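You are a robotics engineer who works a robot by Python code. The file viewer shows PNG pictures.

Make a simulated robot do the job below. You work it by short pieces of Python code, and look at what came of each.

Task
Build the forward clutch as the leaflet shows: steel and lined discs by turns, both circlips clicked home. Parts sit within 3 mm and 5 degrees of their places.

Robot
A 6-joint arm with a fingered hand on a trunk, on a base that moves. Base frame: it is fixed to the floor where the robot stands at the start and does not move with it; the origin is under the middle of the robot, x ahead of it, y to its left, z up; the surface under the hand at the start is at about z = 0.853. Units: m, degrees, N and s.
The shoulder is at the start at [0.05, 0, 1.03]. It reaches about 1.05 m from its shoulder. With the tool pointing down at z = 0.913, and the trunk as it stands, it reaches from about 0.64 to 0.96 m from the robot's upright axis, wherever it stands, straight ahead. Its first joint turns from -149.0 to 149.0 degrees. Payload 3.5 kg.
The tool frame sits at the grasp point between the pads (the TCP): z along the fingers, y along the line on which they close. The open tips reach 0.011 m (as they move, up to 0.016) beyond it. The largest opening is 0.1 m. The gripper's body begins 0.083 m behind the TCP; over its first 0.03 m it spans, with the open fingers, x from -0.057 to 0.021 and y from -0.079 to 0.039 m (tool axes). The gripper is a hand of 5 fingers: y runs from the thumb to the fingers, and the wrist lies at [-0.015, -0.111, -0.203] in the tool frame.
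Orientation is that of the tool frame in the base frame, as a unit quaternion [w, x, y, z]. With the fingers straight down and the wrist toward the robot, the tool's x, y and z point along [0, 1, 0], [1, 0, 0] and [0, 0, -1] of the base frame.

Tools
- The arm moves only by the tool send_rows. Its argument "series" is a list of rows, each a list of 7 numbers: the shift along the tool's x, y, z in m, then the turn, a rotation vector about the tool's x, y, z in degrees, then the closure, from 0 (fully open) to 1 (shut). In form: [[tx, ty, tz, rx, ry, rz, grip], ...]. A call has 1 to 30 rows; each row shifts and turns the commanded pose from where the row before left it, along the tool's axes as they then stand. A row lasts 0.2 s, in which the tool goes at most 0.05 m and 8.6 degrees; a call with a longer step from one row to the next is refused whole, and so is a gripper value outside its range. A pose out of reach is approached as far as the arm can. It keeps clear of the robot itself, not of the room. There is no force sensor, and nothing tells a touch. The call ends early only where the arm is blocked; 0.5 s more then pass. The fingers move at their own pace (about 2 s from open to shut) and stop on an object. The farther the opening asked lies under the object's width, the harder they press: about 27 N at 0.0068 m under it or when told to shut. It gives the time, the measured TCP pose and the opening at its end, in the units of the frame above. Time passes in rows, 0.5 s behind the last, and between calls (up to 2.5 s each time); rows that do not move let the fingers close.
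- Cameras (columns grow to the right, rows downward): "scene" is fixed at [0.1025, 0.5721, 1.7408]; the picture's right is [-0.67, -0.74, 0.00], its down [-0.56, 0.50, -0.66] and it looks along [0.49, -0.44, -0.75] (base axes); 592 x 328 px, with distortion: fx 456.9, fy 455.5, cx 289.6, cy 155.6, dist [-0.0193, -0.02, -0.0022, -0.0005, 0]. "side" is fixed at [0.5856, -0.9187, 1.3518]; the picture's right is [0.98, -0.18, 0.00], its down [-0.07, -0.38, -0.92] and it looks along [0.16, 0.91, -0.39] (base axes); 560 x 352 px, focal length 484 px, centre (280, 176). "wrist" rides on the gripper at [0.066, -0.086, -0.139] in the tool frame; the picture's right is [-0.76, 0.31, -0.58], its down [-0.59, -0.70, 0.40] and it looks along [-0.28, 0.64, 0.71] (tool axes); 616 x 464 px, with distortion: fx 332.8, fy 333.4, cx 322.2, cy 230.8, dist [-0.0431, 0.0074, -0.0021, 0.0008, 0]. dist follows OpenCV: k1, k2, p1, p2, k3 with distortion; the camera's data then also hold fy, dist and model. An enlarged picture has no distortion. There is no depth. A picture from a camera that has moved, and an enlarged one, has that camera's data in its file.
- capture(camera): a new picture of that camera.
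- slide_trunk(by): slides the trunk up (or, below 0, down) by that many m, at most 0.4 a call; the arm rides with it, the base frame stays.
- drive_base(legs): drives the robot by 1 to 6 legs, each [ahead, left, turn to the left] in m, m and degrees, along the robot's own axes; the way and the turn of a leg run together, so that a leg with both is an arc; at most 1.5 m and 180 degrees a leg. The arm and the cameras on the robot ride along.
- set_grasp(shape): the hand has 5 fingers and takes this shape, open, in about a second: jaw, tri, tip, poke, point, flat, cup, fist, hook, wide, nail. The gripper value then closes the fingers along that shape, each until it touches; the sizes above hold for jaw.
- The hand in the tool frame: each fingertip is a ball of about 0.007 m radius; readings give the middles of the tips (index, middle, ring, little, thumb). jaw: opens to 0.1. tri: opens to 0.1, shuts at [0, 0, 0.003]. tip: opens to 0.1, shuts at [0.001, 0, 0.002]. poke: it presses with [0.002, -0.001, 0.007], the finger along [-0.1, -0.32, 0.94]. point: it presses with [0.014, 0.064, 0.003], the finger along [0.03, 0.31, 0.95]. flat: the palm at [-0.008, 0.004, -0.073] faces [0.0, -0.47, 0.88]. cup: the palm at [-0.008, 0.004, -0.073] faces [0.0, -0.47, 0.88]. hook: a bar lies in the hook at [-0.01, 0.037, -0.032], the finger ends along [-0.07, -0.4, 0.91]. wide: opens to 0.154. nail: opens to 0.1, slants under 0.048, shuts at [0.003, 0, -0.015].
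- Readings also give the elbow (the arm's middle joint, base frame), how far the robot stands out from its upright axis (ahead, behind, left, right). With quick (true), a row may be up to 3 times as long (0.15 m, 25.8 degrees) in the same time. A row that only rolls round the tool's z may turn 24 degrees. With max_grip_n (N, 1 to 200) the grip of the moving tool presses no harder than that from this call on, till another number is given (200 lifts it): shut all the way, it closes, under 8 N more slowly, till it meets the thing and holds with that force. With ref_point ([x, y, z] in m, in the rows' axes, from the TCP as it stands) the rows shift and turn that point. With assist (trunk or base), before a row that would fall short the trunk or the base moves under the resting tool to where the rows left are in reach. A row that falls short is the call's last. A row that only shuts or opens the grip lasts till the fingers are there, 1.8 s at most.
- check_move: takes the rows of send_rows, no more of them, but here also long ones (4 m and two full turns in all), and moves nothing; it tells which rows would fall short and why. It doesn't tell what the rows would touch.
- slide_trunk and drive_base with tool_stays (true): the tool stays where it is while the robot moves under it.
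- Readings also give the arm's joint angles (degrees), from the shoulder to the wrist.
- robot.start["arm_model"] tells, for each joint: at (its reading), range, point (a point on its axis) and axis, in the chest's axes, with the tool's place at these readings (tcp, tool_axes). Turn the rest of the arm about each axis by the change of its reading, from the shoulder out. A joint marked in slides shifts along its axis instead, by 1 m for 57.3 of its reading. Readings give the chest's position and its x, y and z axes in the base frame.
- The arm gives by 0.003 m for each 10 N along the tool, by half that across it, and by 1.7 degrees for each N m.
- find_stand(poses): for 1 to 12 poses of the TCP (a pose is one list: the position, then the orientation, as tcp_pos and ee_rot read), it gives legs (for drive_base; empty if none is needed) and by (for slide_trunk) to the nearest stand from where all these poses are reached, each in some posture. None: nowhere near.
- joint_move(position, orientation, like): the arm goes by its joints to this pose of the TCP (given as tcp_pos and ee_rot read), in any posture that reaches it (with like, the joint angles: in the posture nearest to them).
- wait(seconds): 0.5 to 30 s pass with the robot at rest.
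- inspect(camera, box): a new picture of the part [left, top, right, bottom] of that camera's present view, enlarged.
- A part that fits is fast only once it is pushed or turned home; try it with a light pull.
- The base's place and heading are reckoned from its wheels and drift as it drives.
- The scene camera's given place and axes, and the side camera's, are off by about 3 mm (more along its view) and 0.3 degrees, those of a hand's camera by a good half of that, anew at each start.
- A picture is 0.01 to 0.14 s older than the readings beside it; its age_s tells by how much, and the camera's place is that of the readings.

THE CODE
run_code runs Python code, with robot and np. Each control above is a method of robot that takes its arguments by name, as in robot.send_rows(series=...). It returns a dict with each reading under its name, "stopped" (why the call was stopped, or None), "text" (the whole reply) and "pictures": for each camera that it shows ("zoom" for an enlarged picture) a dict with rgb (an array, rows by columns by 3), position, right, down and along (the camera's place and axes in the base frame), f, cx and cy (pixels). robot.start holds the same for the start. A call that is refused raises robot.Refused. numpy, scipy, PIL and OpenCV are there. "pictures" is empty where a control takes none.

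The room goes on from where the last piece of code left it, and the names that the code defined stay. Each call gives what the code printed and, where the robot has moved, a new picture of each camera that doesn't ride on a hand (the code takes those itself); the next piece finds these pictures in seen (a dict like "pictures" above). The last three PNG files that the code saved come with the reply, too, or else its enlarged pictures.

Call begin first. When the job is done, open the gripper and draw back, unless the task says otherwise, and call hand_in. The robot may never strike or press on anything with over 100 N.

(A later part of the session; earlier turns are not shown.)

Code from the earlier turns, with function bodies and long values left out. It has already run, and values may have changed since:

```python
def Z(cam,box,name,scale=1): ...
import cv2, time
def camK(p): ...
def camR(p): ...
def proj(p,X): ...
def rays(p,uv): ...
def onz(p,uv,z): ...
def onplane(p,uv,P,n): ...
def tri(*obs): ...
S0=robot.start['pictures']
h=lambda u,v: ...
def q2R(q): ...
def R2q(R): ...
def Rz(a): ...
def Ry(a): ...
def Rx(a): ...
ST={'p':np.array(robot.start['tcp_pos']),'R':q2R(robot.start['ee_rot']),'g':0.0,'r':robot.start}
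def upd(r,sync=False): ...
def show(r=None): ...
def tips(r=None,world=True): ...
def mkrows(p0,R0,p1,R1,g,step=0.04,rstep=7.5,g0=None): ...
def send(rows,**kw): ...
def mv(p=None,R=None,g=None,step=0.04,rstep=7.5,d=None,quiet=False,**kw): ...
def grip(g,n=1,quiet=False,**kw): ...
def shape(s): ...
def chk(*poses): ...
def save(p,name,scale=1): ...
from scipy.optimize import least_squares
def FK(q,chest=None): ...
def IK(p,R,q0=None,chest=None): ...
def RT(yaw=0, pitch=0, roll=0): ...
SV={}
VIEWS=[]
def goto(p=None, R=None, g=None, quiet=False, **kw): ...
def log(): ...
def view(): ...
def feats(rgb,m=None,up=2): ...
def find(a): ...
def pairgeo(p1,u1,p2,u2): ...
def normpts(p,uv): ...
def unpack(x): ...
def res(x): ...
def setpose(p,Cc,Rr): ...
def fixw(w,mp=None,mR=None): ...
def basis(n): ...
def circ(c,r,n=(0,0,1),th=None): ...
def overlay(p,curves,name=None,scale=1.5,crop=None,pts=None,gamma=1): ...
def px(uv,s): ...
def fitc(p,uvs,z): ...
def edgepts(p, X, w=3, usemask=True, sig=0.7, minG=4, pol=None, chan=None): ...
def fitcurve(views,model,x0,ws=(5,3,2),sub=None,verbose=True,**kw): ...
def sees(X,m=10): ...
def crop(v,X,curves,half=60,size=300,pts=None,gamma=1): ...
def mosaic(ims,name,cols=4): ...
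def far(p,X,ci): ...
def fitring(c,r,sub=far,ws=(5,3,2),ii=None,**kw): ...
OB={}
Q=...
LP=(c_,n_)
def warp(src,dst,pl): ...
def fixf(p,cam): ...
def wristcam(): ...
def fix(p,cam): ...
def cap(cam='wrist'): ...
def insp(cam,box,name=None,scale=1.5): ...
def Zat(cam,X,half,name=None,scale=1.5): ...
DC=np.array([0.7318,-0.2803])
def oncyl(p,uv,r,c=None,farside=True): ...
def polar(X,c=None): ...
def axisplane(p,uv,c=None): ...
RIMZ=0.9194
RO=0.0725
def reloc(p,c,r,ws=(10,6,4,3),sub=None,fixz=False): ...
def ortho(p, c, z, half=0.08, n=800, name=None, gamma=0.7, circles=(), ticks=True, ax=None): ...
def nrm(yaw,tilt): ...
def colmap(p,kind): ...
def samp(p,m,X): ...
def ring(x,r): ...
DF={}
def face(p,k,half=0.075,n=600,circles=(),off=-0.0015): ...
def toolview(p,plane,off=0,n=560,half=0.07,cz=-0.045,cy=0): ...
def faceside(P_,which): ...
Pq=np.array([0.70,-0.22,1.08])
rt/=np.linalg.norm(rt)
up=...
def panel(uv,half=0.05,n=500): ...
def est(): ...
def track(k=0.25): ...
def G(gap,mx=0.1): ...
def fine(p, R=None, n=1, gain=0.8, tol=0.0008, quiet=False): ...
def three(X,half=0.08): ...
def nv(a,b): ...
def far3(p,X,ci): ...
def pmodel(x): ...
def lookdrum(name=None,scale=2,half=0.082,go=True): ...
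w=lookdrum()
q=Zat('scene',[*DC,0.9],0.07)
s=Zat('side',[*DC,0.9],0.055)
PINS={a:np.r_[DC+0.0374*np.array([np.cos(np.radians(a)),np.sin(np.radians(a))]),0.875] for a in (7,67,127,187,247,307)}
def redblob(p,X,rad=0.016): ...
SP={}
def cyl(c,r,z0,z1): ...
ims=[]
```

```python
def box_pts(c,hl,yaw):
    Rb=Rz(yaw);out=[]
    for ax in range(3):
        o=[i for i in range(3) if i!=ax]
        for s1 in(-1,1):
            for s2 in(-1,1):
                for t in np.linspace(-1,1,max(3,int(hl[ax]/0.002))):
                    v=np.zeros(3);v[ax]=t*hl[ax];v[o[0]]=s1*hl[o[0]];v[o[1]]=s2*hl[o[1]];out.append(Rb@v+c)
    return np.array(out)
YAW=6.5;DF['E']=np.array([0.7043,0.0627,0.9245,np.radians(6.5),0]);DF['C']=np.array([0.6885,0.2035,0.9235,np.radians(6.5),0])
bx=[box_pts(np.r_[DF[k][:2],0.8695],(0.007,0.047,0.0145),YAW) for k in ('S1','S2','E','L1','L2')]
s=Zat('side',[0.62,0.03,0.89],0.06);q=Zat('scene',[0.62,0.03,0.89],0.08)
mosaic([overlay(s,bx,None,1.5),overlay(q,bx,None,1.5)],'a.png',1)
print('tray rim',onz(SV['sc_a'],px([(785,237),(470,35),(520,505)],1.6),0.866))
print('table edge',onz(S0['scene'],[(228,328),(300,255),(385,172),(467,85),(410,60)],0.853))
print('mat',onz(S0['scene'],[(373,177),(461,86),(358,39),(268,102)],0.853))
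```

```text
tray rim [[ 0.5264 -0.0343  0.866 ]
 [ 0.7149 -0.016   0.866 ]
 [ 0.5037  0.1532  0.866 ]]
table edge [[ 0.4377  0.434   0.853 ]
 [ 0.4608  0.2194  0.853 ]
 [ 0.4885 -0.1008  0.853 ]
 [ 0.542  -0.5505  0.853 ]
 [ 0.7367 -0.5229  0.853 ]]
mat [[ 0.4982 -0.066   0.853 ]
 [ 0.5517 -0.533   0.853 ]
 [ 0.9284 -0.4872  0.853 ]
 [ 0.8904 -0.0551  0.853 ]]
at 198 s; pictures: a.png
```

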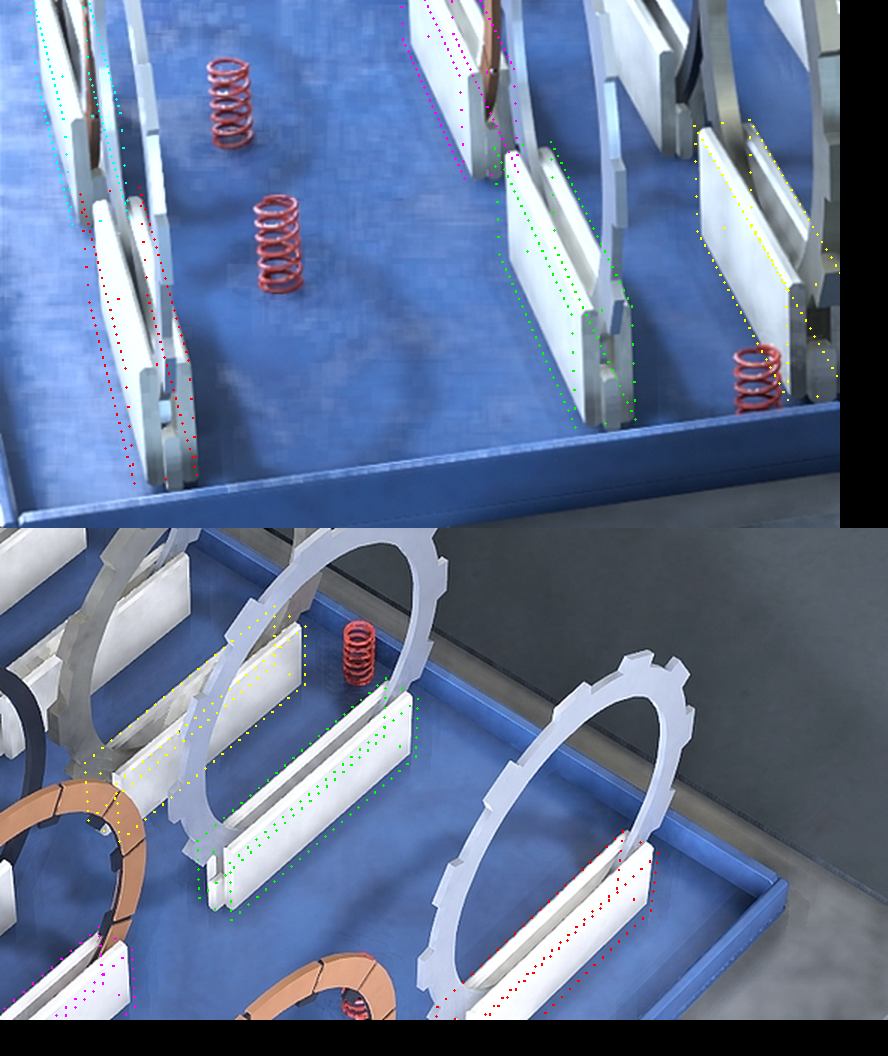

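```python
def caps(a,b,ra,rb,sp=6):
    a=np.array(a,float);b=np.array(b,float);n=max(2,int(np.linalg.norm(b-a)/sp)+1);t=np.linspace(0,1,n)[:,None]
    return np.c_[a+(b-a)*t,ra+(rb-ra)*t]
def chain(*pts):
    return np.vstack([caps(a[:3],b[:3],a[3],b[3]) for a,b in zip(pts[:-1],pts[1:])])
def hand(shape_,gap):
    h_=gap*500+7;e=h_-13;S=[]
    for x0_,x1_,y0 in ((-49,-34,18),(-32,-24,25),(-11,-12,30),(10,2,28)):
        S.append(caps((x0_,y0,-84),(x1_,-30,-110),10.5,14,9));S.append(caps((x1_,-30,-110),((x1_-15)/2,-52,-120),14,18,9))
    S.append(chain((0,-h_,3,7.3),(0,-24-0.95*e,-17,8.8),(0,-37-0.45*e,-48,11.5),(3,-30,-80,15),(3,-28,-92,15)))
    S.append(np.array([[-15,-64,-142,36],[-15,-85,-168,34],[-15,-111,-203,46],[66,-88,-146,18]]));S.append(caps((15,-70,-135),(55,-85,-142),8,8))
    S.append(chain((-23,-16,-41,7),(-27,0,-39,7.5),(-31,24,-37,8.8),(-32,25,-80,8.5)));S.append(chain((-33,-16,-50,6.5),(-48,14,-47,8.5),(-49,18,-80,8)))
    if shape_=='tip':
        S.append(chain((0.5,h_,3,7.3),(3,15+0.85*e,-11,7),(5,20+0.7*e,-35,8.8),(10,28,-80,9)))
        S.append(chain((-9,-12,-32,7.3),(-10,5,-31,7.5),(-11,31,-31,9),(-11,30,-80,9)))
    else:
        S.append(chain((8.5,h_,3,7.3),(9,15+0.85*e,-11,7),(10,20+0.7*e,-35,8.8),(10,28,-80,9)))
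        S.append(chain((-9,h_,4,7.3),(-9,21+0.9*e,-9,7),(-10,38+0.7*e,-33,9),(-11,30,-80,9)))
    return np.vstack(S)/1000
def sd_box(X,c,hl,yaw):
    q=np.abs((X-c)@Rz(yaw))-hl;return np.linalg.norm(np.maximum(q,0),axis=1)+np.minimum(q.max(1),0)
def sd_ring(X,c,n,r0,r1,ht):
    d=X-c;a=d@n;r=np.linalg.norm(d-np.outer(a,n),axis=1);q=np.c_[np.abs(r-(r0+r1)/2)-(r1-r0)/2 if r0>0 else r-r1,np.abs(a)-ht]
    return np.linalg.norm(np.maximum(q,0),axis=1)+np.minimum(q.max(1),0)
UZ=np.array([0,0,1.]);NT=nrm(np.radians(YAW),0);TT=np.cross(UZ,NT)
def vcyl(c,r0,r1,z0,z1): return lambda X:sd_ring(X,np.array([c[0],c[1],(z0+z1)/2]),UZ,r0,r1,(z1-z0)/2)
ENV={}
for k,x in DF.items():
    r0,r1,ht={'S':(0.051,0.067,0.002),'E':(0.051,0.067,0.003),'L':(0.047,0.0625,0.002),'C':(0.061,0.069,0.002)}[k[0]]
    ENV[k]=lambda X,x=x,r0=r0,r1=r1,ht=ht:sd_ring(X,x[:3],NT,r0,r1,ht)
    ENV['rack'+k]=lambda X,x=x:sd_box(X,np.r_[x[:2],0.8695],np.array([0.006,0.049,0.0145]),YAW)
ENV['ears']=lambda X:sd_box(X,DF['C'][:3]+NT*0.015+[0,0,0.064],np.array([0.016,0.014,0.004]),YAW)
tc=np.array([0.5264,-0.0343,0.86])
ENV['rimR']=lambda X:sd_box(X,tc+NT*0.19,np.array([0.19,0.002,0.007]),YAW)
ENV['rimF']=lambda X:sd_box(X,tc+TT*0.28,np.array([0.002,0.28,0.007]),YAW)
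ENV['rimB']=lambda X:sd_box(X,tc+TT*0.28+NT*0.39,np.array([0.002,0.28,0.007]),YAW)
ENV['table']=lambda X:sd_box(X,np.array([0.542,-0.5505,0.455])+NT*0.4+TT*0.8,np.array([0.4,0.8,0.4]),YAW)
_c,_n=LP;_n=-_n if _n[0]>0 else _n
_lc=(Q.min(0)+Q.max(0))/2
def sd_leaf(X):
    d=X-_c;a=d@rt;b=d@up;qa=(Q-_c)@rt;qb=(Q-_c)@up
    q=np.c_[np.abs(a-(qa.max()+qa.min())/2)-np.ptp(qa)/2-0.025,np.abs(b-(qb.max()+qb.min())/2)-np.ptp(qb)/2-0.025,np.abs(d@_n+0.01)-0.01]
    return np.linalg.norm(np.maximum(q,0),axis=1)+np.minimum(q.max(1),0)
ENV['leaflet']=sd_leaf
ENV['wall']=vcyl(DC,0.0675,0.0727,0.853,RIMZ);ENV['ribs']=vcyl(DC,0.064,0.07,0.853,0.909)
ENV['post']=vcyl(DC,0,0.022,0.853,0.8992);ENV['post2']=vcyl(DC,0,0.0105,0.853,0.920)
ENV['pisring']=vcyl(DC,0.052,0.063,0.853,0.8815);ENV['collar']=vcyl(DC,0,0.0273,0.853,0.8815);ENV['pisfloor']=vcyl(DC,0,0.06,0.853,0.8675)
ENV['hub']=vcyl((0.79,0.475),0,0.05,0.853,0.878);ENV['hubboss']=vcyl((0.79,0.475),0,0.018,0.853,0.902)
ENV['ret']=vcyl(OB['ret'],0,0.0435,0.853,0.869);ENV['clip']=vcyl(OB['clip'],0,0.029,0.853,0.869);ENV['brg']=vcyl(OB['brgpost'],0,0.021,0.853,0.869)
for k,X_ in SP.items(): ENV['sp'+k]=vcyl(X_,0,0.0056,0.853,0.877)
def clear(p,R,H,skip=(),arm=True,chest=None):
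    X=H[:,:3]@R.T+p;r=H[:,3]
    if arm:
        W=p+R@np.array([-0.015,-0.111,-0.203]);sh=np.array(ST['r']['chest position'] if chest is None else chest);dd=W-sh;dd[2]=0;sh=sh+0.05*dd/np.linalg.norm(dd)*np.array([1,1,0]);u=sh-W;u/=np.linalg.norm(u)
        t=np.arange(0.05,0.5,0.02);X=np.r_[X,W+np.outer(t,u)];r=np.r_[r,np.where(t<0.1,0.048,np.where(t<0.25,0.065,0.085))]
    best=(9,None,None)
    for k,f in ENV.items():
        if k in skip: continue
        d=f(X)-r;i=d.argmin()
        if d[i]<best[0]: best=(round(float(d[i]),4),k,tuple(np.round((R.T@(X[i]-p))*1000).astype(int).tolist()))
    return best
def RG(yaw,roll=0,pitch=0):
    # pinch axis at azimuth yaw; roll about the pinch axis (roll>0 lifts the curled fingers); pitch as RT
    return RT(yaw,pitch)@Ry(roll)
print((RG(0,20)@[-1,0,0]))
Ht=hand('tip',0.022)
for k in 'abcdef':
    res_=[]
    for yaw in range(-180,180,10):
        for roll in range(-50,51,10):
            R=RG(yaw,roll);p=np.r_[SP[k][:2],0.8715]-R@[0,0,0.003]
            c=clear(p,R,Ht[2:],skip=('sp'+k,)+(('L4',) if k=='f' else ()));res_.append((c[0],yaw,roll,c[1:]))
    res_.sort(reverse=True);print(k,res_[:8])
```

```text
[ 0.     -0.9397 -0.342 ]
a [(0.0092, 170, 40, ('table', (0, -18, 3))), (0.0092, 170, 30, ('table', (0, -18, 3))), (0.0092, 170, 20, ('table', (0, -18, 3))), (0.0092, 170, 10, ('table', (0, -18, 3))), (0.0092, 170, 0, ('table', (0, -18, 3))), (0.0092, 160, 40, ('table', (0, -18, 3))), (0.0092, 160, 30, ('table', (0, -18, 3))), (0.0092, 160, 20, ('table', (0, -18, 3)))]
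b [(0.0092, 170, 40, ('table', (0, -18, 3))), (0.0092, 170, 30, ('table', (0, -18, 3))), (0.0092, 170, 20, ('table', (0, -18, 3))), (0.0092, 170, 10, ('table', (0, -18, 3))), (0.0092, 170, 0, ('table', (0, -18, 3))), (0.0092, 160, 20, ('table', (0, -18, 3))), (0.0092, 160, 10, ('table', (0, -18, 3))), (0.0092, 160, 0, ('table', (0, -18, 3)))]
c [(0.0087, -40, -20, ('L2', (10, 28, -84))), (0.0077, -50, -20, ('L2', (10, 28, -84))), (0.0064, -80, -20, ('L2', (2, -30, -110))), (0.0061, -60, -20, ('L2', (10, 28, -84))), (0.0056, -70, -20, ('L2', (10, 28, -84))), (0.0049, 110, 0, ('L2', (-39, -14, -101))), (0.0045, 80, 0, ('L2', (-44, 2, -93))), (0.0043, -30, -30, ('L2', (9, 20, -88)))]
d [(0.0038, 110, 0, ('S2', (-15, -64, -142))), (0.0037, 100, 0, ('S2', (-48, 16, -60))), (0.0024, -70, -20, ('C', (66, -88, -146))), (0.0018, -100, -20, ('C', (49, -83, -141))), (0.0013, 170, 10, ('S1', (10, 28, -84))), (0.0012, 40, 30, ('rackS2', (-48, 14, -47))), (0.0012, -40, -20, ('S2', (10, 28, -84))), (0.001, 100, -10, ('S1', (8, 11, -91)))]
e [(0.0039, 0, 40, ('rimR', (0, 18, 3))), (0.0036, 10, 40, ('rimR', (0, -22, -4))), (0.0034, 0, 50, ('table', (-48, 14, -47))), (0.0025, 10, 50, ('rimR', (0, -22, -4))), (0.0021, 0, 30, ('S2', (0, -31, -23))), (0.0016, -170, -50, ('rimR', (2, 19, -4))), (0.0015, 20, 40, ('rimR', (0, -18, 3))), (0.0014, 10, 30, ('E', (4, 21, -23)))]
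f [(-0.0016, -70, -20, ('rackL4', (4, 20, -17))), (-0.004, 80, 0, ('S1', (221, -191, -186))), (-0.0041, 60, 10, ('S1', (176, -265, -154))), (-0.0042, -60, -20, ('rackL4', (3, 19, -11))), (-0.0044, 50, 10, ('rackL3', (0, -25, -10))), (-0.0048, -80, -20, ('L1', (-293, -39, -85))), (-0.0057, 70, 0, ('L3', (3, -28, -92))), (-0.006, -60, -30, ('rackL4', (3, 19, -11)))]
at 198 s; pictures: none, as the robot has not moved
```

```python
Hp=hand('tip',0.018)
for a,X_ in PINS.items():
    others={f'p{b}':vcyl(Y,0,0.0056,0.86,0.8895) for b,Y in PINS.items() if b!=a};ENV.update(others)
    for roll in (-30,-20,-10,0,20,40):
        out=[]
        for yaw in range(-120,91,10):
            R=RG(yaw,roll);p=np.r_[X_[:2],0.8855]-R@[0,0,0.003]
            c=clear(p,R,Hp,arm=False);out.append((c[0],yaw,c[1]))
        out.sort(reverse=True);print(a,roll,[(round(o[0]*1000,1),o[1],o[2]) for o in out[:5]])
    for k in others: ENV.pop(k)
```

```text
7 -30 [(2.8, 90, 'p307'), (0.2, 80, 'post'), (-3.9, 70, 'post'), (-7.1, 60, 'post'), (-7.9, -80, 'wall')]
7 -20 [(3.4, 90, 'pisring'), (1.2, 80, 'pisring'), (-0.9, 70, 'post'), (-2.3, -80, 'wall'), (-3.4, -70, 'wall')]
7 -10 [(3.4, -80, 'wall'), (2.1, 90, 'wall'), (1.4, -70, 'pisring'), (0.2, 80, 'wall'), (-0.3, -90, 'wall')]
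7 0 [(0.3, -70, 'post2'), (-0.5, -60, 'pisring'), (-0.6, -80, 'post2'), (-1.6, -90, 'post2'), (-1.9, -50, 'pisring')]
7 20 [(-7.4, -40, 'post'), (-8.0, -50, 'post2'), (-9.5, -30, 'post'), (-9.9, -60, 'post2'), (-9.9, -70, 'post2')]
7 40 [(-9.3, 60, 'ribs'), (-9.8, -50, 'wall'), (-9.9, -70, 'post2'), (-9.9, -80, 'post2'), (-10.1, 70, 'ribs')]
67 -30 [(-7.9, -20, 'wall'), (-8.4, -10, 'wall'), (-8.7, 50, 'post'), (-9.7, 0, 'wall'), (-9.8, 40, 'wall')]
67 -20 [(-2.3, -20, 'wall'), (-3.4, -10, 'wall'), (-5.1, 0, 'wall'), (-5.5, -30, 'wall'), (-6.2, 10, 'wall')]
67 -10 [(3.4, -20, 'wall'), (1.4, -10, 'pisring'), (-0.3, -30, 'wall'), (-0.5, 0, 'pisring'), (-1.9, 10, 'pisring')]
67 0 [(0.3, -10, 'post2'), (-0.5, 0, 'pisring'), (-0.6, -20, 'post2'), (-1.6, -30, 'post2'), (-1.9, 10, 'pisring')]
67 20 [(-7.4, 20, 'post'), (-8.0, 10, 'post2'), (-9.5, 30, 'post'), (-9.9, 0, 'post2'), (-9.9, -10, 'post2')]
67 40 [(-9.8, 10, 'wall'), (-9.9, -10, 'post2'), (-9.9, -20, 'post2'), (-10.1, 90, 'ribs'), (-10.4, -30, 'post')]
127 -30 [(-7.6, -120, 'post2'), (-7.9, 40, 'wall'), (-8.4, 50, 'wall'), (-9.7, 60, 'wall'), (-10.1, -80, 'post')]
127 -20 [(-2.3, 40, 'wall'), (-2.7, -120, 'post'), (-3.4, 50, 'wall'), (-5.1, 60, 'wall'), (-5.5, 30, 'wall')]
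127 -10 [(3.4, 40, 'wall'), (1.4, 50, 'pisring'), (-0.1, -120, 'pisring'), (-0.3, 30, 'wall'), (-0.5, 60, 'pisring')]
127 0 [(0.3, 50, 'post2'), (-0.5, 60, 'pisring'), (-0.6, 40, 'post2'), (-1.6, 30, 'post2'), (-1.9, 70, 'pisring')]
127 20 [(-7.4, 80, 'post'), (-8.0, 70, 'post2'), (-8.0, -120, 'wall'), (-9.4, -110, 'wall'), (-9.5, 90, 'post')]
127 40 [(-9.8, 70, 'wall'), (-9.9, 50, 'post2'), (-9.9, 40, 'post2'), (-10.4, 30, 'post'), (-10.5, -20, 'wall')]
187 -30 [(2.8, -90, 'p127'), (0.3, -80, 'post'), (0.2, -100, 'post'), (-3.4, -70, 'post'), (-3.9, -110, 'post')]
187 -20 [(3.4, -90, 'pisring'), (3.2, -80, 'post'), (1.2, -100, 'pisring'), (-0.1, -70, 'post'), (-0.9, -110, 'post')]
187 -10 [(2.4, -80, 'wall'), (2.1, -90, 'wall'), (1.8, -70, 'pisring'), (0.2, -100, 'wall'), (-0.1, -60, 'pisring')]
187 0 [(-1.6, 90, 'post2'), (-2.5, 80, 'post2'), (-2.5, -60, 'wall'), (-2.6, -90, 'wall'), (-2.7, -70, 'wall')]
187 20 [(-7.1, -70, 'wall'), (-8.0, -60, 'wall'), (-9.0, -80, 'wall'), (-9.4, -50, 'wall'), (-10.1, -110, 'wall')]
187 40 [(-9.3, -120, 'ribs'), (-10.1, -110, 'ribs'), (-10.4, 90, 'post'), (-10.5, 40, 'wall'), (-10.5, -100, 'wall')]
247 -30 [(2.8, -30, 'p187'), (0.3, -20, 'post'), (0.2, -40, 'post'), (-3.4, -10, 'post'), (-3.9, -50, 'post')]
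247 -20 [(3.4, -30, 'pisring'), (3.2, -20, 'post'), (1.2, -40, 'pisring'), (-0.1, -10, 'post'), (-0.9, -50, 'post')]
247 -10 [(2.4, -20, 'wall'), (2.1, -30, 'wall'), (1.8, -10, 'pisring'), (0.2, -40, 'wall'), (-0.1, 0, 'pisring')]
247 0 [(-2.5, 0, 'wall'), (-2.6, -30, 'wall'), (-2.7, -10, 'wall'), (-2.7, -20, 'wall'), (-3.6, 10, 'wall')]
247 20 [(-7.1, -10, 'wall'), (-8.0, 0, 'wall'), (-9.0, -20, 'wall'), (-9.4, 10, 'wall'), (-10.0, -100, 'wall')]
247 40 [(-9.3, -60, 'ribs'), (-10.1, -50, 'ribs'), (-10.1, -90, 'ribs'), (-10.4, -70, 'ribs'), (-10.5, -40, 'wall')]
307 -30 [(2.8, 30, 'p247'), (0.3, 40, 'post'), (0.2, 20, 'post'), (-3.4, 50, 'post'), (-3.9, 10, 'post')]
307 -20 [(3.4, 30, 'pisring'), (3.2, 40, 'post'), (1.2, 20, 'pisring'), (-0.1, 50, 'post'), (-0.9, 10, 'post')]
307 -10 [(2.4, 40, 'wall'), (2.1, 30, 'wall'), (1.8, 50, 'pisring'), (0.2, 20, 'wall'), (-0.1, 60, 'pisring')]
307 0 [(-0.5, -120, 'pisring'), (-1.9, -110, 'pisring'), (-2.5, 60, 'wall'), (-2.6, 30, 'wall'), (-2.7, 50, 'wall')]
307 20 [(-7.1, 50, 'wall'), (-7.4, -100, 'post'), (-8.0, 60, 'wall'), (-8.0, -110, 'post2'), (-9.0, 40, 'wall')]
307 40 [(-9.3, 0, 'ribs'), (-9.8, -110, 'wall'), (-10.1, 10, 'ribs'), (-10.1, -30, 'ribs'), (-10.4, -10, 'ribs')]
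at 198 s; pictures: none, as the robot has not moved
```

```python
SR,SH=0.0055,0.0215
def spr_curves(c,n):
    n=np.array(n)/np.linalg.norm(n);th_=np.linspace(0,2*np.pi,36,endpoint=False)
    return [circ(c-n*(SH/2-0.0004),SR,n,th_),circ(c+n*(SH/2-0.0004),SR,n,th_)]
DK=np.c_[np.cos(np.radians(np.arange(0,360,10))),np.sin(np.radians(np.arange(0,360,10)))]
def redmask(p):
    I=p['rgb'].astype(np.float32);R_,G_,B_=I[...,0],I[...,1],I[...,2]
    return ((R_>1.35*G_+8)&(R_>1.1*B_+5)&(B_>0.8*G_)).astype(np.uint8)
def spr_obs(p,c,rad=0.016):
    m=redmask(p);m=cv2.morphologyEx(m,cv2.MORPH_OPEN,np.ones((2,2),np.uint8));uv=proj(p,c)[0];rp=rad*p['f']/((c-p['position'])@p['along'])
    yy,xx=np.nonzero(m);k=(xx-uv[0])**2+(yy-uv[1])**2<rp**2
    if k.sum()<40: return None
    return (np.c_[xx[k],yy[k]]@DK.T).max(0),rp/rad
def fit_spring(views,c0,mode='xy',n0=UZ,verbose=True,rad=0.017):
    c0=np.array(c0,float);n0=np.array(n0,float)
    def un(x):
        if mode=='xy': return c0+np.r_[x[:2],0]*1e-3,n0
        if mode=='xyz': return c0+x[:3]*1e-3,n0
        n=n0+np.r_[x[3:5],0]*0.05;return c0+x[:3]*1e-3,n/np.linalg.norm(n)
    x=np.zeros({'xy':2,'xyz':3,'full':5}[mode])
    for it in range(2):
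        O=[(p,spr_obs(p,un(x)[0],rad if it==0 else 0.0145)) for p in views];O=[(p,o) for p,o in O if o is not None]
        if not O: print('no spring seen');return None,None
        def f(x):
            X=np.vstack(spr_curves(*un(x)));return np.concatenate([((proj(p,X)@DK.T).max(0)-o[0])/o[1]*1000 for p,o in O]+[x*0.02])
        x=least_squares(f,x,loss='soft_l1',f_scale=0.5).x
        x=least_squares(f,x,loss='cauchy',f_scale=0.3).x
    c,n=un(x)
    if verbose: print('spring',c,'axis',n,'views',len(O),'mad mm',np.median(np.abs(f(x))).round(2))
    return c,n
def tipmid():
    T=tips(world=False);return (T[0]+T[4])/2
shape('tip');grip(G(0.024),n=3)
R_=RG(35,-10);Sz=0.855+SH/2
mv([0.62,0.15,1.09],RT(20,0),quiet=True)
mv([0.56,0.38,1.06],R_,quiet=True);track()
print(IK(np.r_[SP['a'][:2],0.876],R_))
mv(np.r_[SP['a'][:2],0.905],R_,step=0.025);track()
w=Zat('wrist',np.r_[SP['a'][:2],0.875],0.03);c,n=fit_spring([w],np.r_[SP['a'][:2],Sz]);print(w['tcp'],tipmid())
overlay(w,spr_curves(c,n),'a.png',1.3,pts=tips(world=False)[[0,4]]@w['Rt'].T+w['tcp']);
```

```text
gap 0.022 tips [-0.0002, 0.0194, 0.0037] [-0.0092, -0.0127, -0.0322] [0.0, -0.0202, 0.0034]
(array([-40.6,  95.4,   0. ,   1.6, -13.1, -59.4,   5.2]), True)
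t 208.1 tcp [0.5403 0.3768 0.9048] err mm [ 2.6 -0.7 -0.2] rot err [-0.1  0.1 -0.1] gap 0.022 J [-40.3, 98.8, 0.0, 1.8, -12.6, -62.7, 4.3] stopped None
spring [0.5386 0.3775 0.8658] axis [0. 0. 1.] views 1 mad mm 0.08
[0.5399 0.3761 0.9044] [-0.0001 -0.0004  0.0036]
at 208 s; pictures: scene, side, a.png
```

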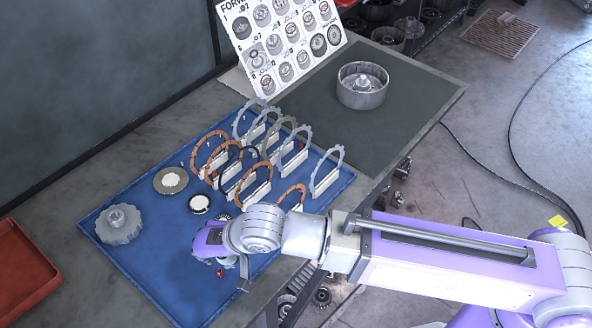

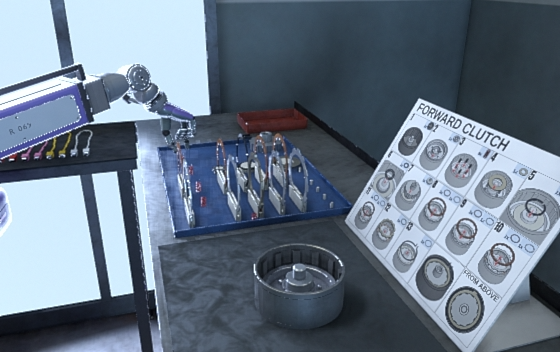

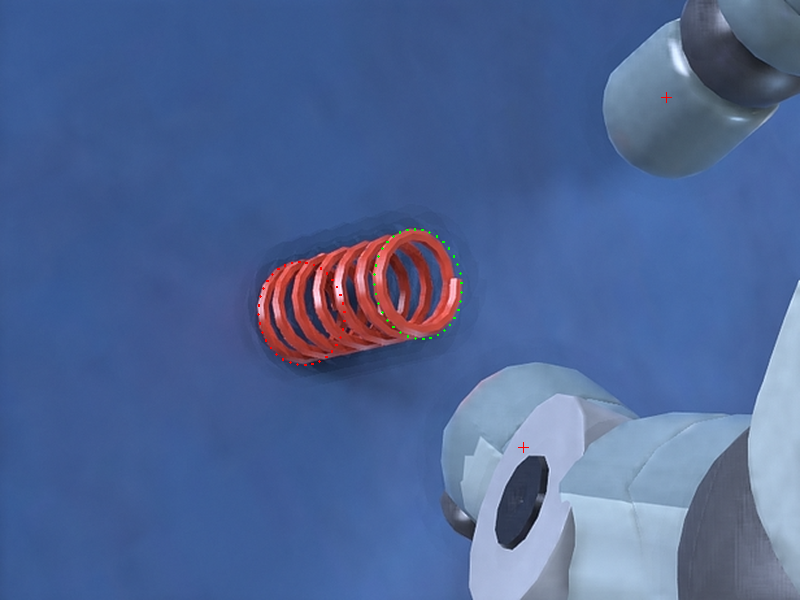

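```python
MID=np.array([0.0004,-0.0003,0.003])
def rel_spring(c0):
    w=Zat('wrist',np.r_[c0[:2],0.872],0.03);c,n=fit_spring([w],np.r_[c0[:2],Sz],verbose=False)
    m=w['tcp']+w['Rt']@MID;print('spring',c[:2],'minus pinch mm',np.round((c[:2]-m[:2])*1000,1),'pinch z',m[2].round(4));return c,m,w
c,m,w=rel_spring(SP['a'])
mv(d=np.r_[(c-m)[:2],0.885-m[2]],step=0.008)
c,m,w=rel_spring(c)
mv(d=np.r_[(c-m)[:2]*0.8,0.8728-m[2]],step=0.004)
c,m,w=rel_spring(c)
overlay(w,spr_curves(c,UZ),'a.png',1.0,pts=tips(world=False)[[0,4]]@w['Rt'].T+w['tcp']);
```

```text
spring [0.5386 0.3775] minus pinch mm [-1.1  1.7] pinch z 0.9014
t 209.1 tcp [0.5363 0.3766 0.8893] err mm [-0.9 -2.4  0.7] rot err [-0.   0.  -0.1] gap 0.022 J [-40.6, 97.1, 0.0, 1.7, -13.0, -61.1, 5.0] stopped None
spring [0.5371 0.377 ] minus pinch mm [1.3 0.7] pinch z 0.8857
t 210.3 tcp [0.5381 0.3782 0.8767] err mm [-0.1 -1.4  1. ] rot err [-0.   0.  -0.2] gap 0.022 J [-40.6, 95.6, 0.0, 1.7, -13.2, -59.7, 5.4] stopped None
spring [0.538  0.3776] minus pinch mm [ 0.2 -0.6] pinch z 0.8734
at 210 s; pictures: scene, side, a.png
```

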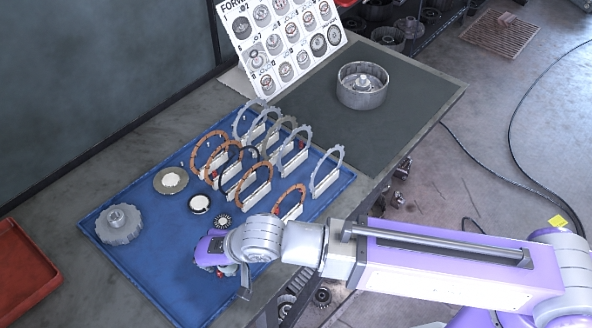

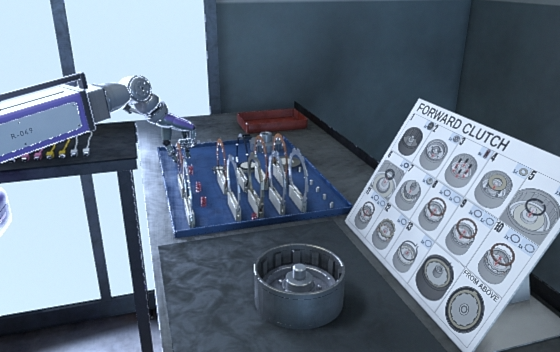

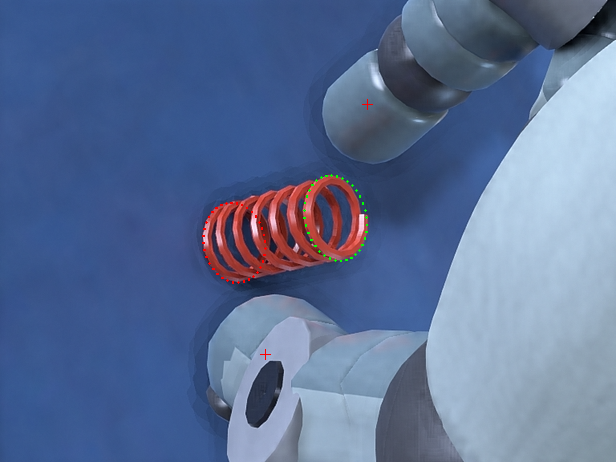

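```python
grip(1,n=2,max_grip_n=4)
w1=Zat('wrist',np.r_[c[:2],0.872],0.03)
mv(d=[0,0,0.02],step=0.006)
w2=Zat('wrist',ST['mp']-[0,0,0.005],0.03);print(ST['r']['finger_gap'],tips(world=False)[[0,4]])
s=Zat('side',ST['mp']-[0,0,0.005],0.025);q=Zat('scene',ST['mp']-[0,0,0.005],0.025)
mosaic([w1['rgb'],w2['rgb'],s['rgb'],q['rgb']],'a.png',2)
```

```text
gap 0.0071 tips [0.0007, 0.0122, 0.0035] [-0.0083, -0.012, -0.0344] [0.0, -0.0083, 0.0035]
t 213.4 tcp [0.5383 0.3771 0.8968] err mm [ 0.1 -2.5  1.1] rot err [ 0.   0.1 -0.1] gap 0.0064 J [-40.6, 97.8, 0.0, 1.8, -12.9, -61.9, 4.8] stopped None
0.0064 [[ 0.0005  0.0144  0.0028]
 [ 0.0001 -0.0072  0.0028]]
at 213 s; pictures: scene, side, a.png
```

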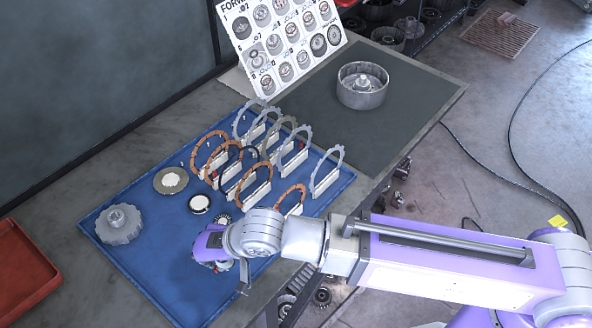

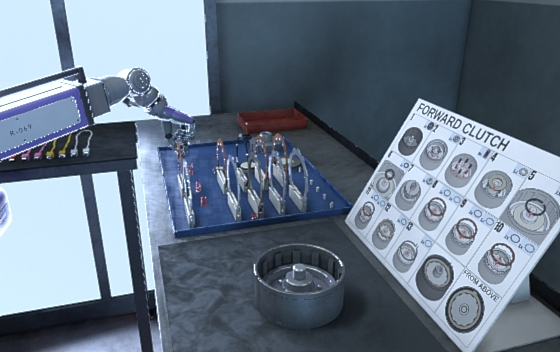

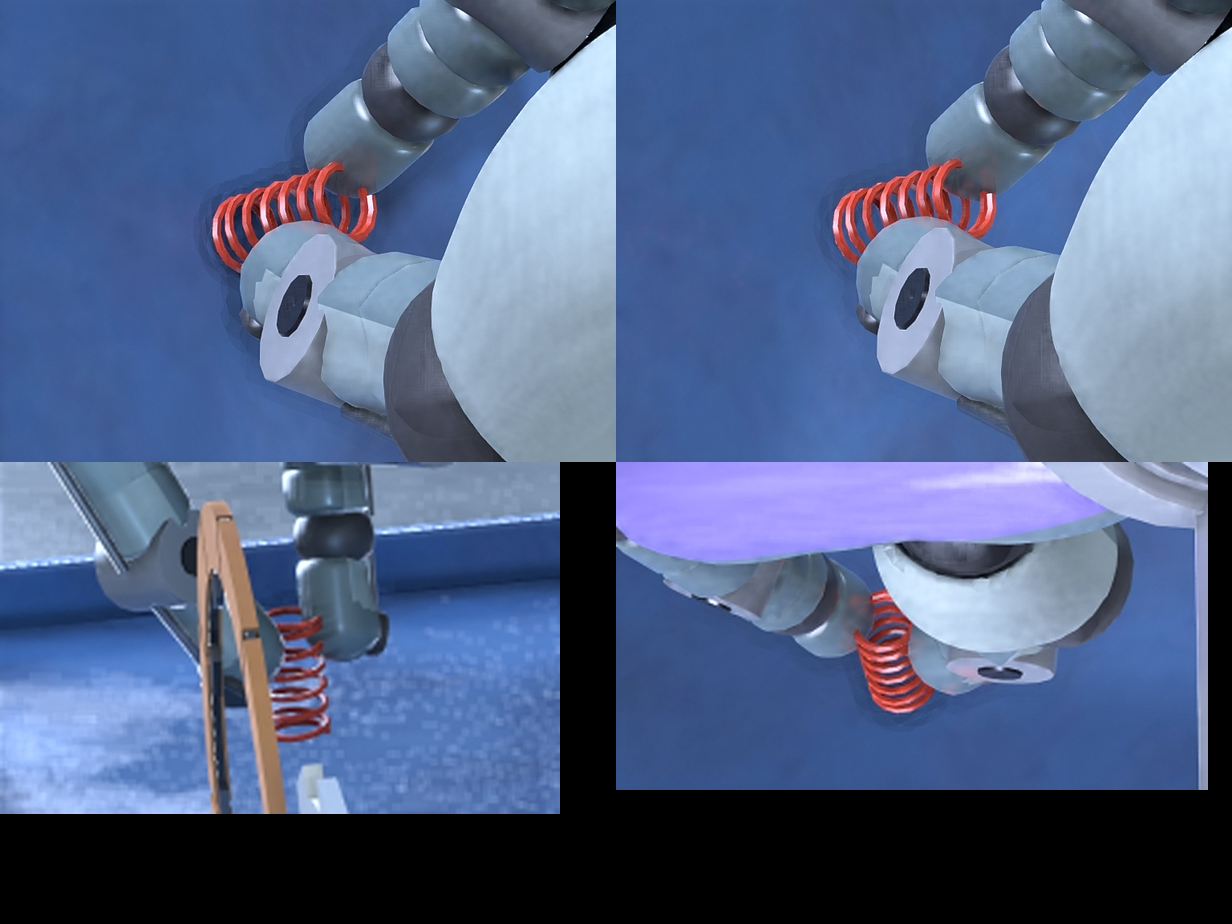

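```python
def carry_to_drum(R,xy,z=0.95):
    mv(np.r_[ST['p'][:2],1.05],step=0.03,quiet=True)
    mv([0.68,0.1,1.07],RT(5,0),quiet=True)
    mv(np.r_[xy,1.04],R,quiet=True);track()
    mv(np.r_[xy,z],R,step=0.02,quiet=True);track();show()
R_=RG(-20,-10)
carry_to_drum(R_,PINS[67][:2])
def inhand(name='a.png'):
    c0=ST['mp']+ST['mR']@[0,0.003,0.003]-[0,0,0.0075]
    V=[Zat('wrist',c0,0.03),Zat('side',c0,0.025),Zat('scene',c0,0.025)]
    c,n=fit_spring(V,c0,'full');w=V[0]
    cw,_=fit_spring([w],c,'xy',n,verbose=False)
    ct=w['Rt'].T@(cw-w['tcp']);nt=w['Rt'].T@n;print('in tool',ct,nt,'gap',ST['r']['finger_gap'])
    if name: mosaic([overlay(v,spr_curves(c,n),None,0.8) for v in V],name,3)
    return ct,nt
ct,nt=inhand()
```

```text
t 222.1 tcp [ 0.746  -0.2455  0.9477] err mm [-0.3  0.3 -1.7] rot err [ 0.2 -0.1  0. ] gap 0.0085 J [17.6, 100.9, 0.0, 9.0, -10.2, -64.2, 0.5] stopped None
spring [ 0.7498 -0.247   0.9381] axis [-0.0134  0.0405  0.9991] views 3 mad mm 0.26
in tool [0.0016 0.0036 0.0098] [-0.1351 -0.0255 -0.9905] gap 0.0085
at 222 s; pictures: scene, side, a.png
```

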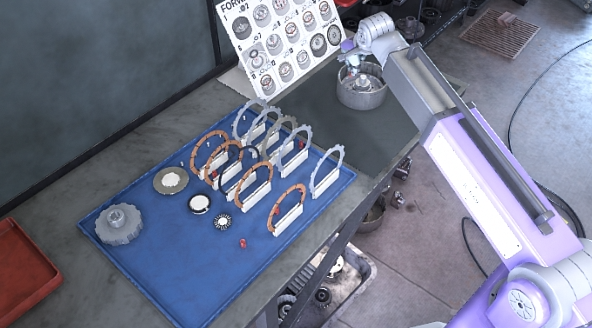

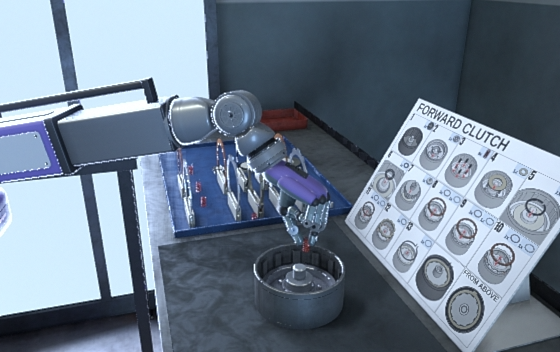

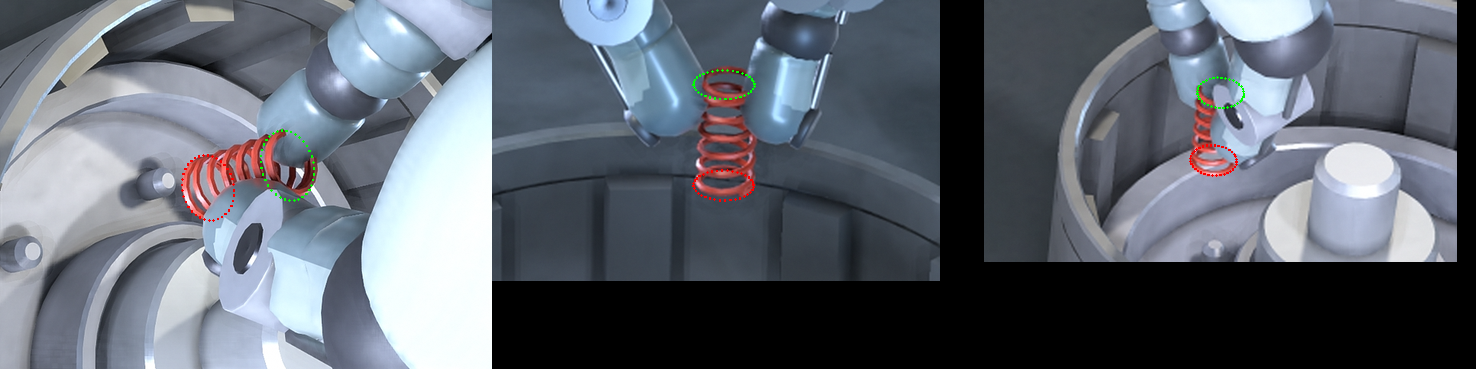

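```python
def bottom(w=None):
    tp_,R__=(ST['mp'],ST['mR']) if w is None else (w['tcp'],w['Rt']);return tp_+R__@(ct-nt*SH/2)
def pinview(a,name='a.png'):
    P_=PINS[a];w=Zat('wrist',P_+[0,0,0.005],0.028);b=bottom(w)
    print('bottom-pin mm',np.round((b-P_)*1000,1),'gap',ST['r']['finger_gap'])
    cs=spr_curves(w['tcp']+w['Rt']@ct,w['Rt']@nt)
    if name: overlay(w,[circ(P_,0.0017,th=np.linspace(0,6.28,12)),cs[0],circ(P_-[0,0,0.0075],0.0031,th=np.linspace(0,6.28,16))],name,1.5,gamma=0.75)
    return w,b
w=est();b=bottom(w)
mv(d=np.r_[(PINS[67]-b)[:2],-0.02],step=0.01)
w=est();b=bottom(w)
mv(d=PINS[67]+[0,0,0.008]-b,step=0.006)
w,b=pinview(67)
```

```text
t 223.1 tcp [ 0.7433 -0.2457  0.9292] err mm [ 0.4 -1.6 -0.2] rot err [ 0.2 -0.1  0. ] gap 0.007 J [17.6, 99.4, 0.0, 8.7, -10.3, -62.6, 0.7] stopped None
t 224.4 tcp [ 0.7441 -0.2438  0.9021] err mm [ 1.7 -1.7 -1.3] rot err [ 0.3 -0.2  0.1] gap 0.0069 J [17.5, 97.0, 0.0, 8.5, -10.6, -60.3, 1.4] stopped None
bottom-pin mm [ 1.1 -0.3  6.6] gap 0.0069
at 224 s; pictures: scene, side, a.png
```

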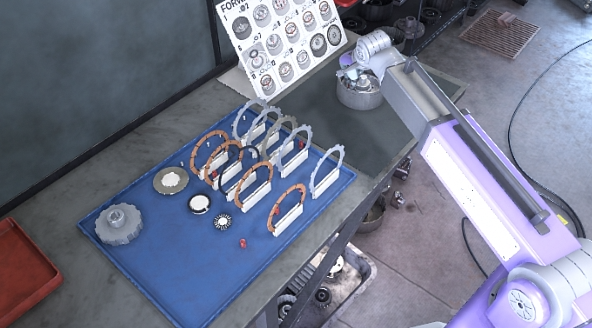

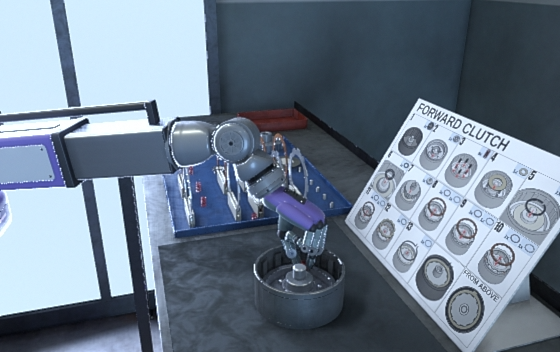

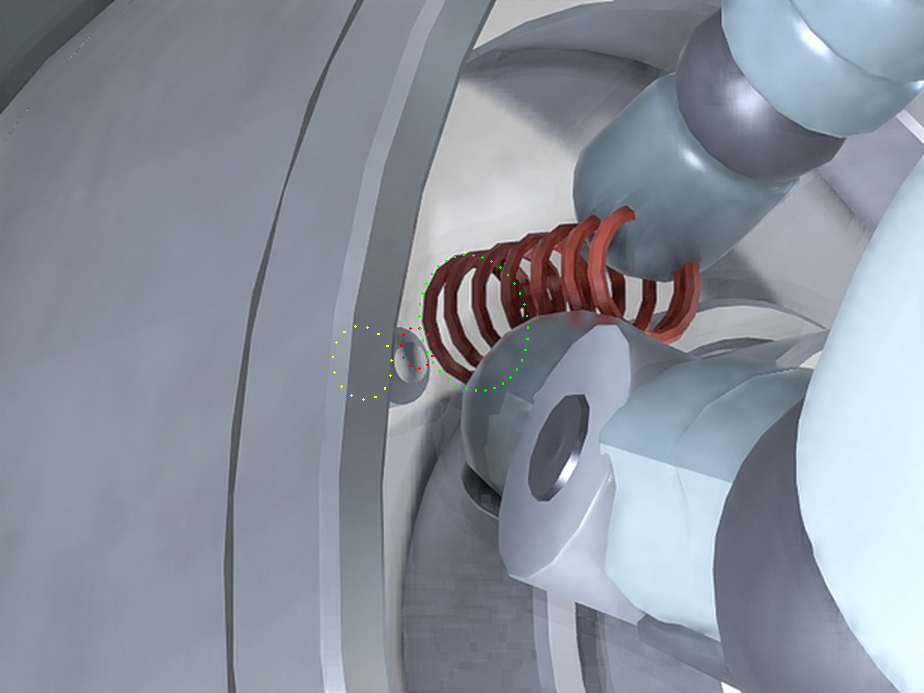

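```python
Pt=onz(w,px((410,363),1.5),0.875);print(Pt-PINS[67],Pt-b)
mv(d=np.r_[(Pt-b)[:2],-0.0045],step=0.003)
w,b=pinview(67)
q=Zat('scene',PINS[67]+[0,0,0.01],0.025,'b.png')
```

```text
[-0.0014  0.0005  0.    ] [-0.0025  0.0008 -0.0066]
t 225.1 tcp [ 0.7412 -0.2425  0.8984] err mm [ 1.3 -1.2 -0.5] rot err [ 0.3 -0.1  0. ] gap 0.0069 J [17.5, 96.6, 0.0, 8.3, -10.7, -59.9, 1.5] stopped None
bottom-pin mm [-1.4  1.   3. ] gap 0.0069
at 225 s; pictures: scene, side, a.png, b.png
```

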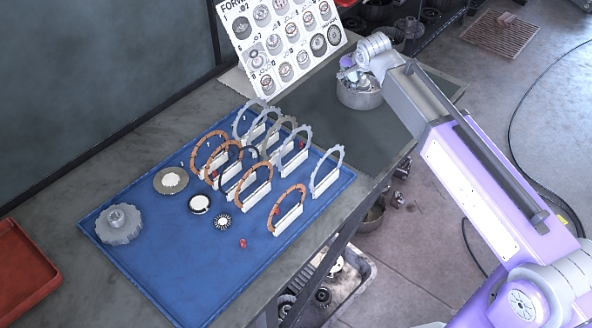

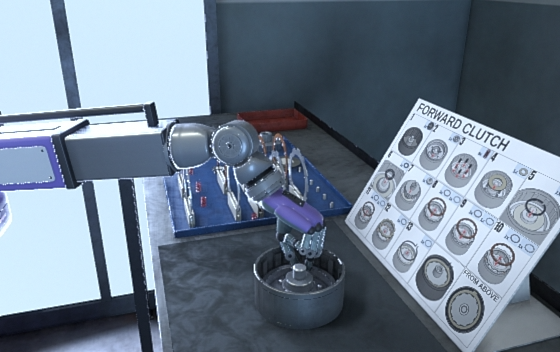

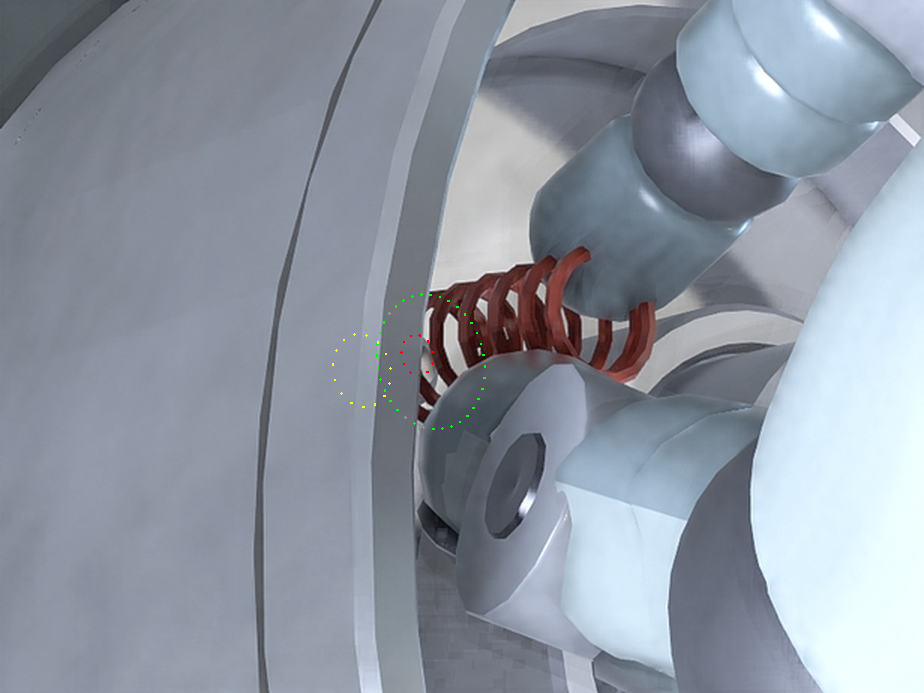

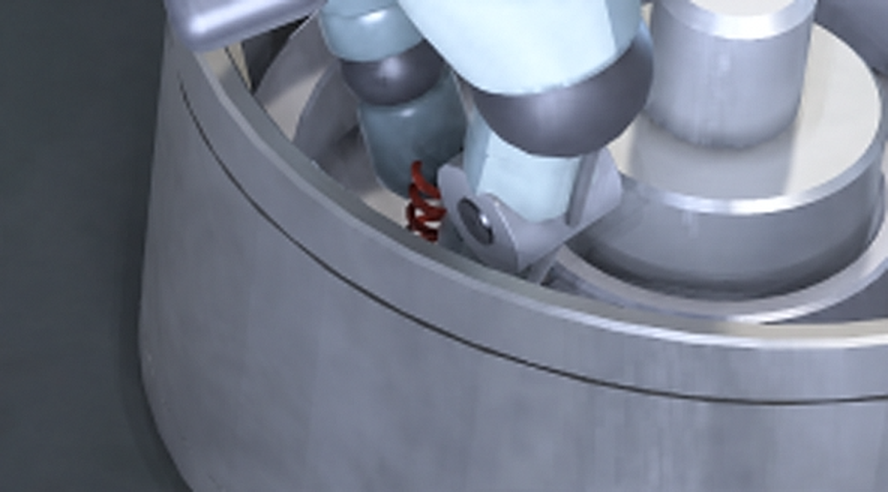

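```python
mv(d=[0,0,-0.0095],step=0.002)
w=Zat('wrist',PINS[67]+[0,0,0.005],0.028);print(bottom(w)-PINS[67],ST['r']['finger_gap'],tips(world=False)[[0,4]])
i1=overlay(w,spr_curves(w['tcp']+w['Rt']@ct,w['Rt']@nt),None,1,gamma=0.75)
s=Zat('side',PINS[67]+[0,0,0.02],0.04)
mosaic([i1,s['rgb']],'a.png',2)
```

```text
t 226.4 tcp [ 0.7395 -0.2418  0.8881] err mm [-0.4 -0.5 -1.3] rot err [ 0.3 -0.2  0.1] gap 0.0047 J [17.5, 95.7, 0.0, 8.2, -10.8, -59.0, 1.7] stopped None
[-0.0028  0.0012 -0.007 ] 0.0047 [[ 0.0014  0.0128  0.0028]
 [ 0.0006 -0.0081  0.003 ]]
at 226 s; pictures: scene, side, a.png
```

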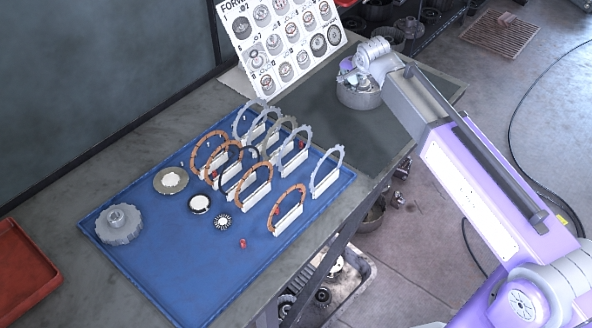

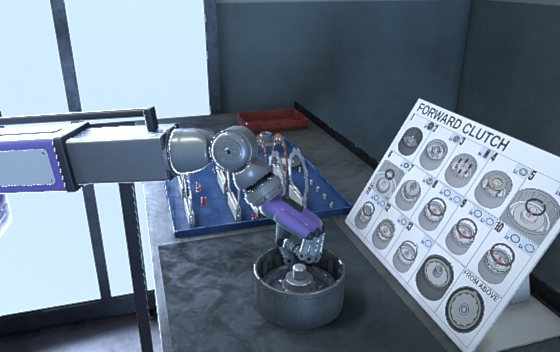

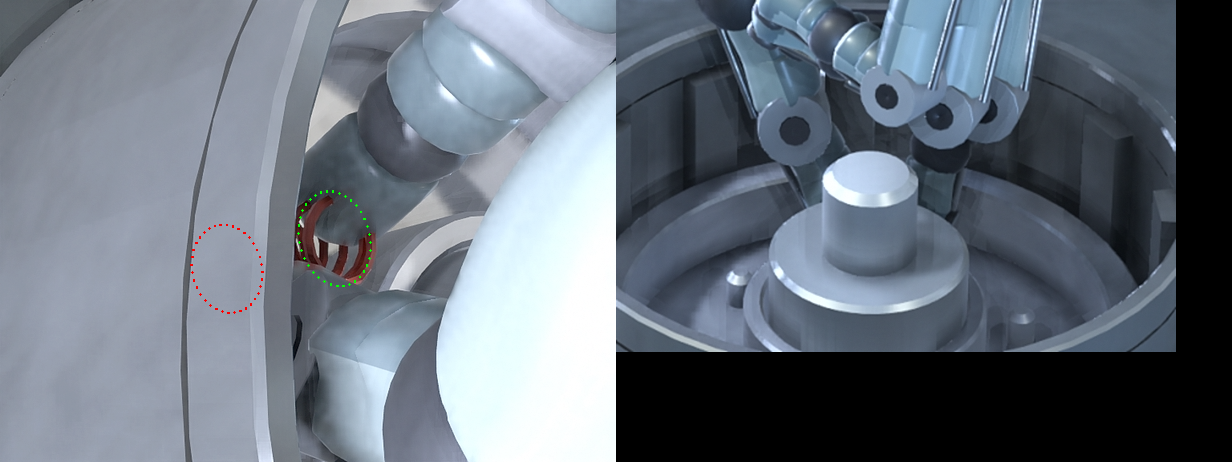

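```python
grip(G(0.021),n=3)
mv(d=ST['R']@[0,0.001,0]+[0,0,0.012],step=0.004)
mv(d=[0,0,0.04],step=0.015)
w=Zat('wrist',PINS[67]+[0,0,0.005],0.035);s=Zat('side',[*DC,0.89],0.04)
mosaic([overlay(v,spr_curves(np.r_[PINS[67][:2],0.8675+SH/2],UZ),None,1,gamma=0.75) for v in (w,s)],'a.png',2)
```

```text
gap 0.0202 tips [-0.0005, 0.0183, 0.0041] [-0.0088, -0.0132, -0.0332] [-0.0014, -0.0186, 0.0024]
t 229.6 tcp [ 0.7416 -0.2423  0.9016] err mm [ 0.7 -0.7  0.2] rot err [ 0.1 -0.   0. ] gap 0.021 J [17.5, 96.9, 0.0, 8.4, -10.6, -60.2, 1.4] stopped None
t 230.6 tcp [ 0.7412 -0.2415  0.9415] err mm [0.3 0.1 0.1] rot err [ 0.3 -0.1  0. ] gap 0.021 J [17.5, 100.5, 0.0, 8.7, -10.3, -63.7, 0.7] stopped None
at 231 s; pictures: scene, side, a.png
```

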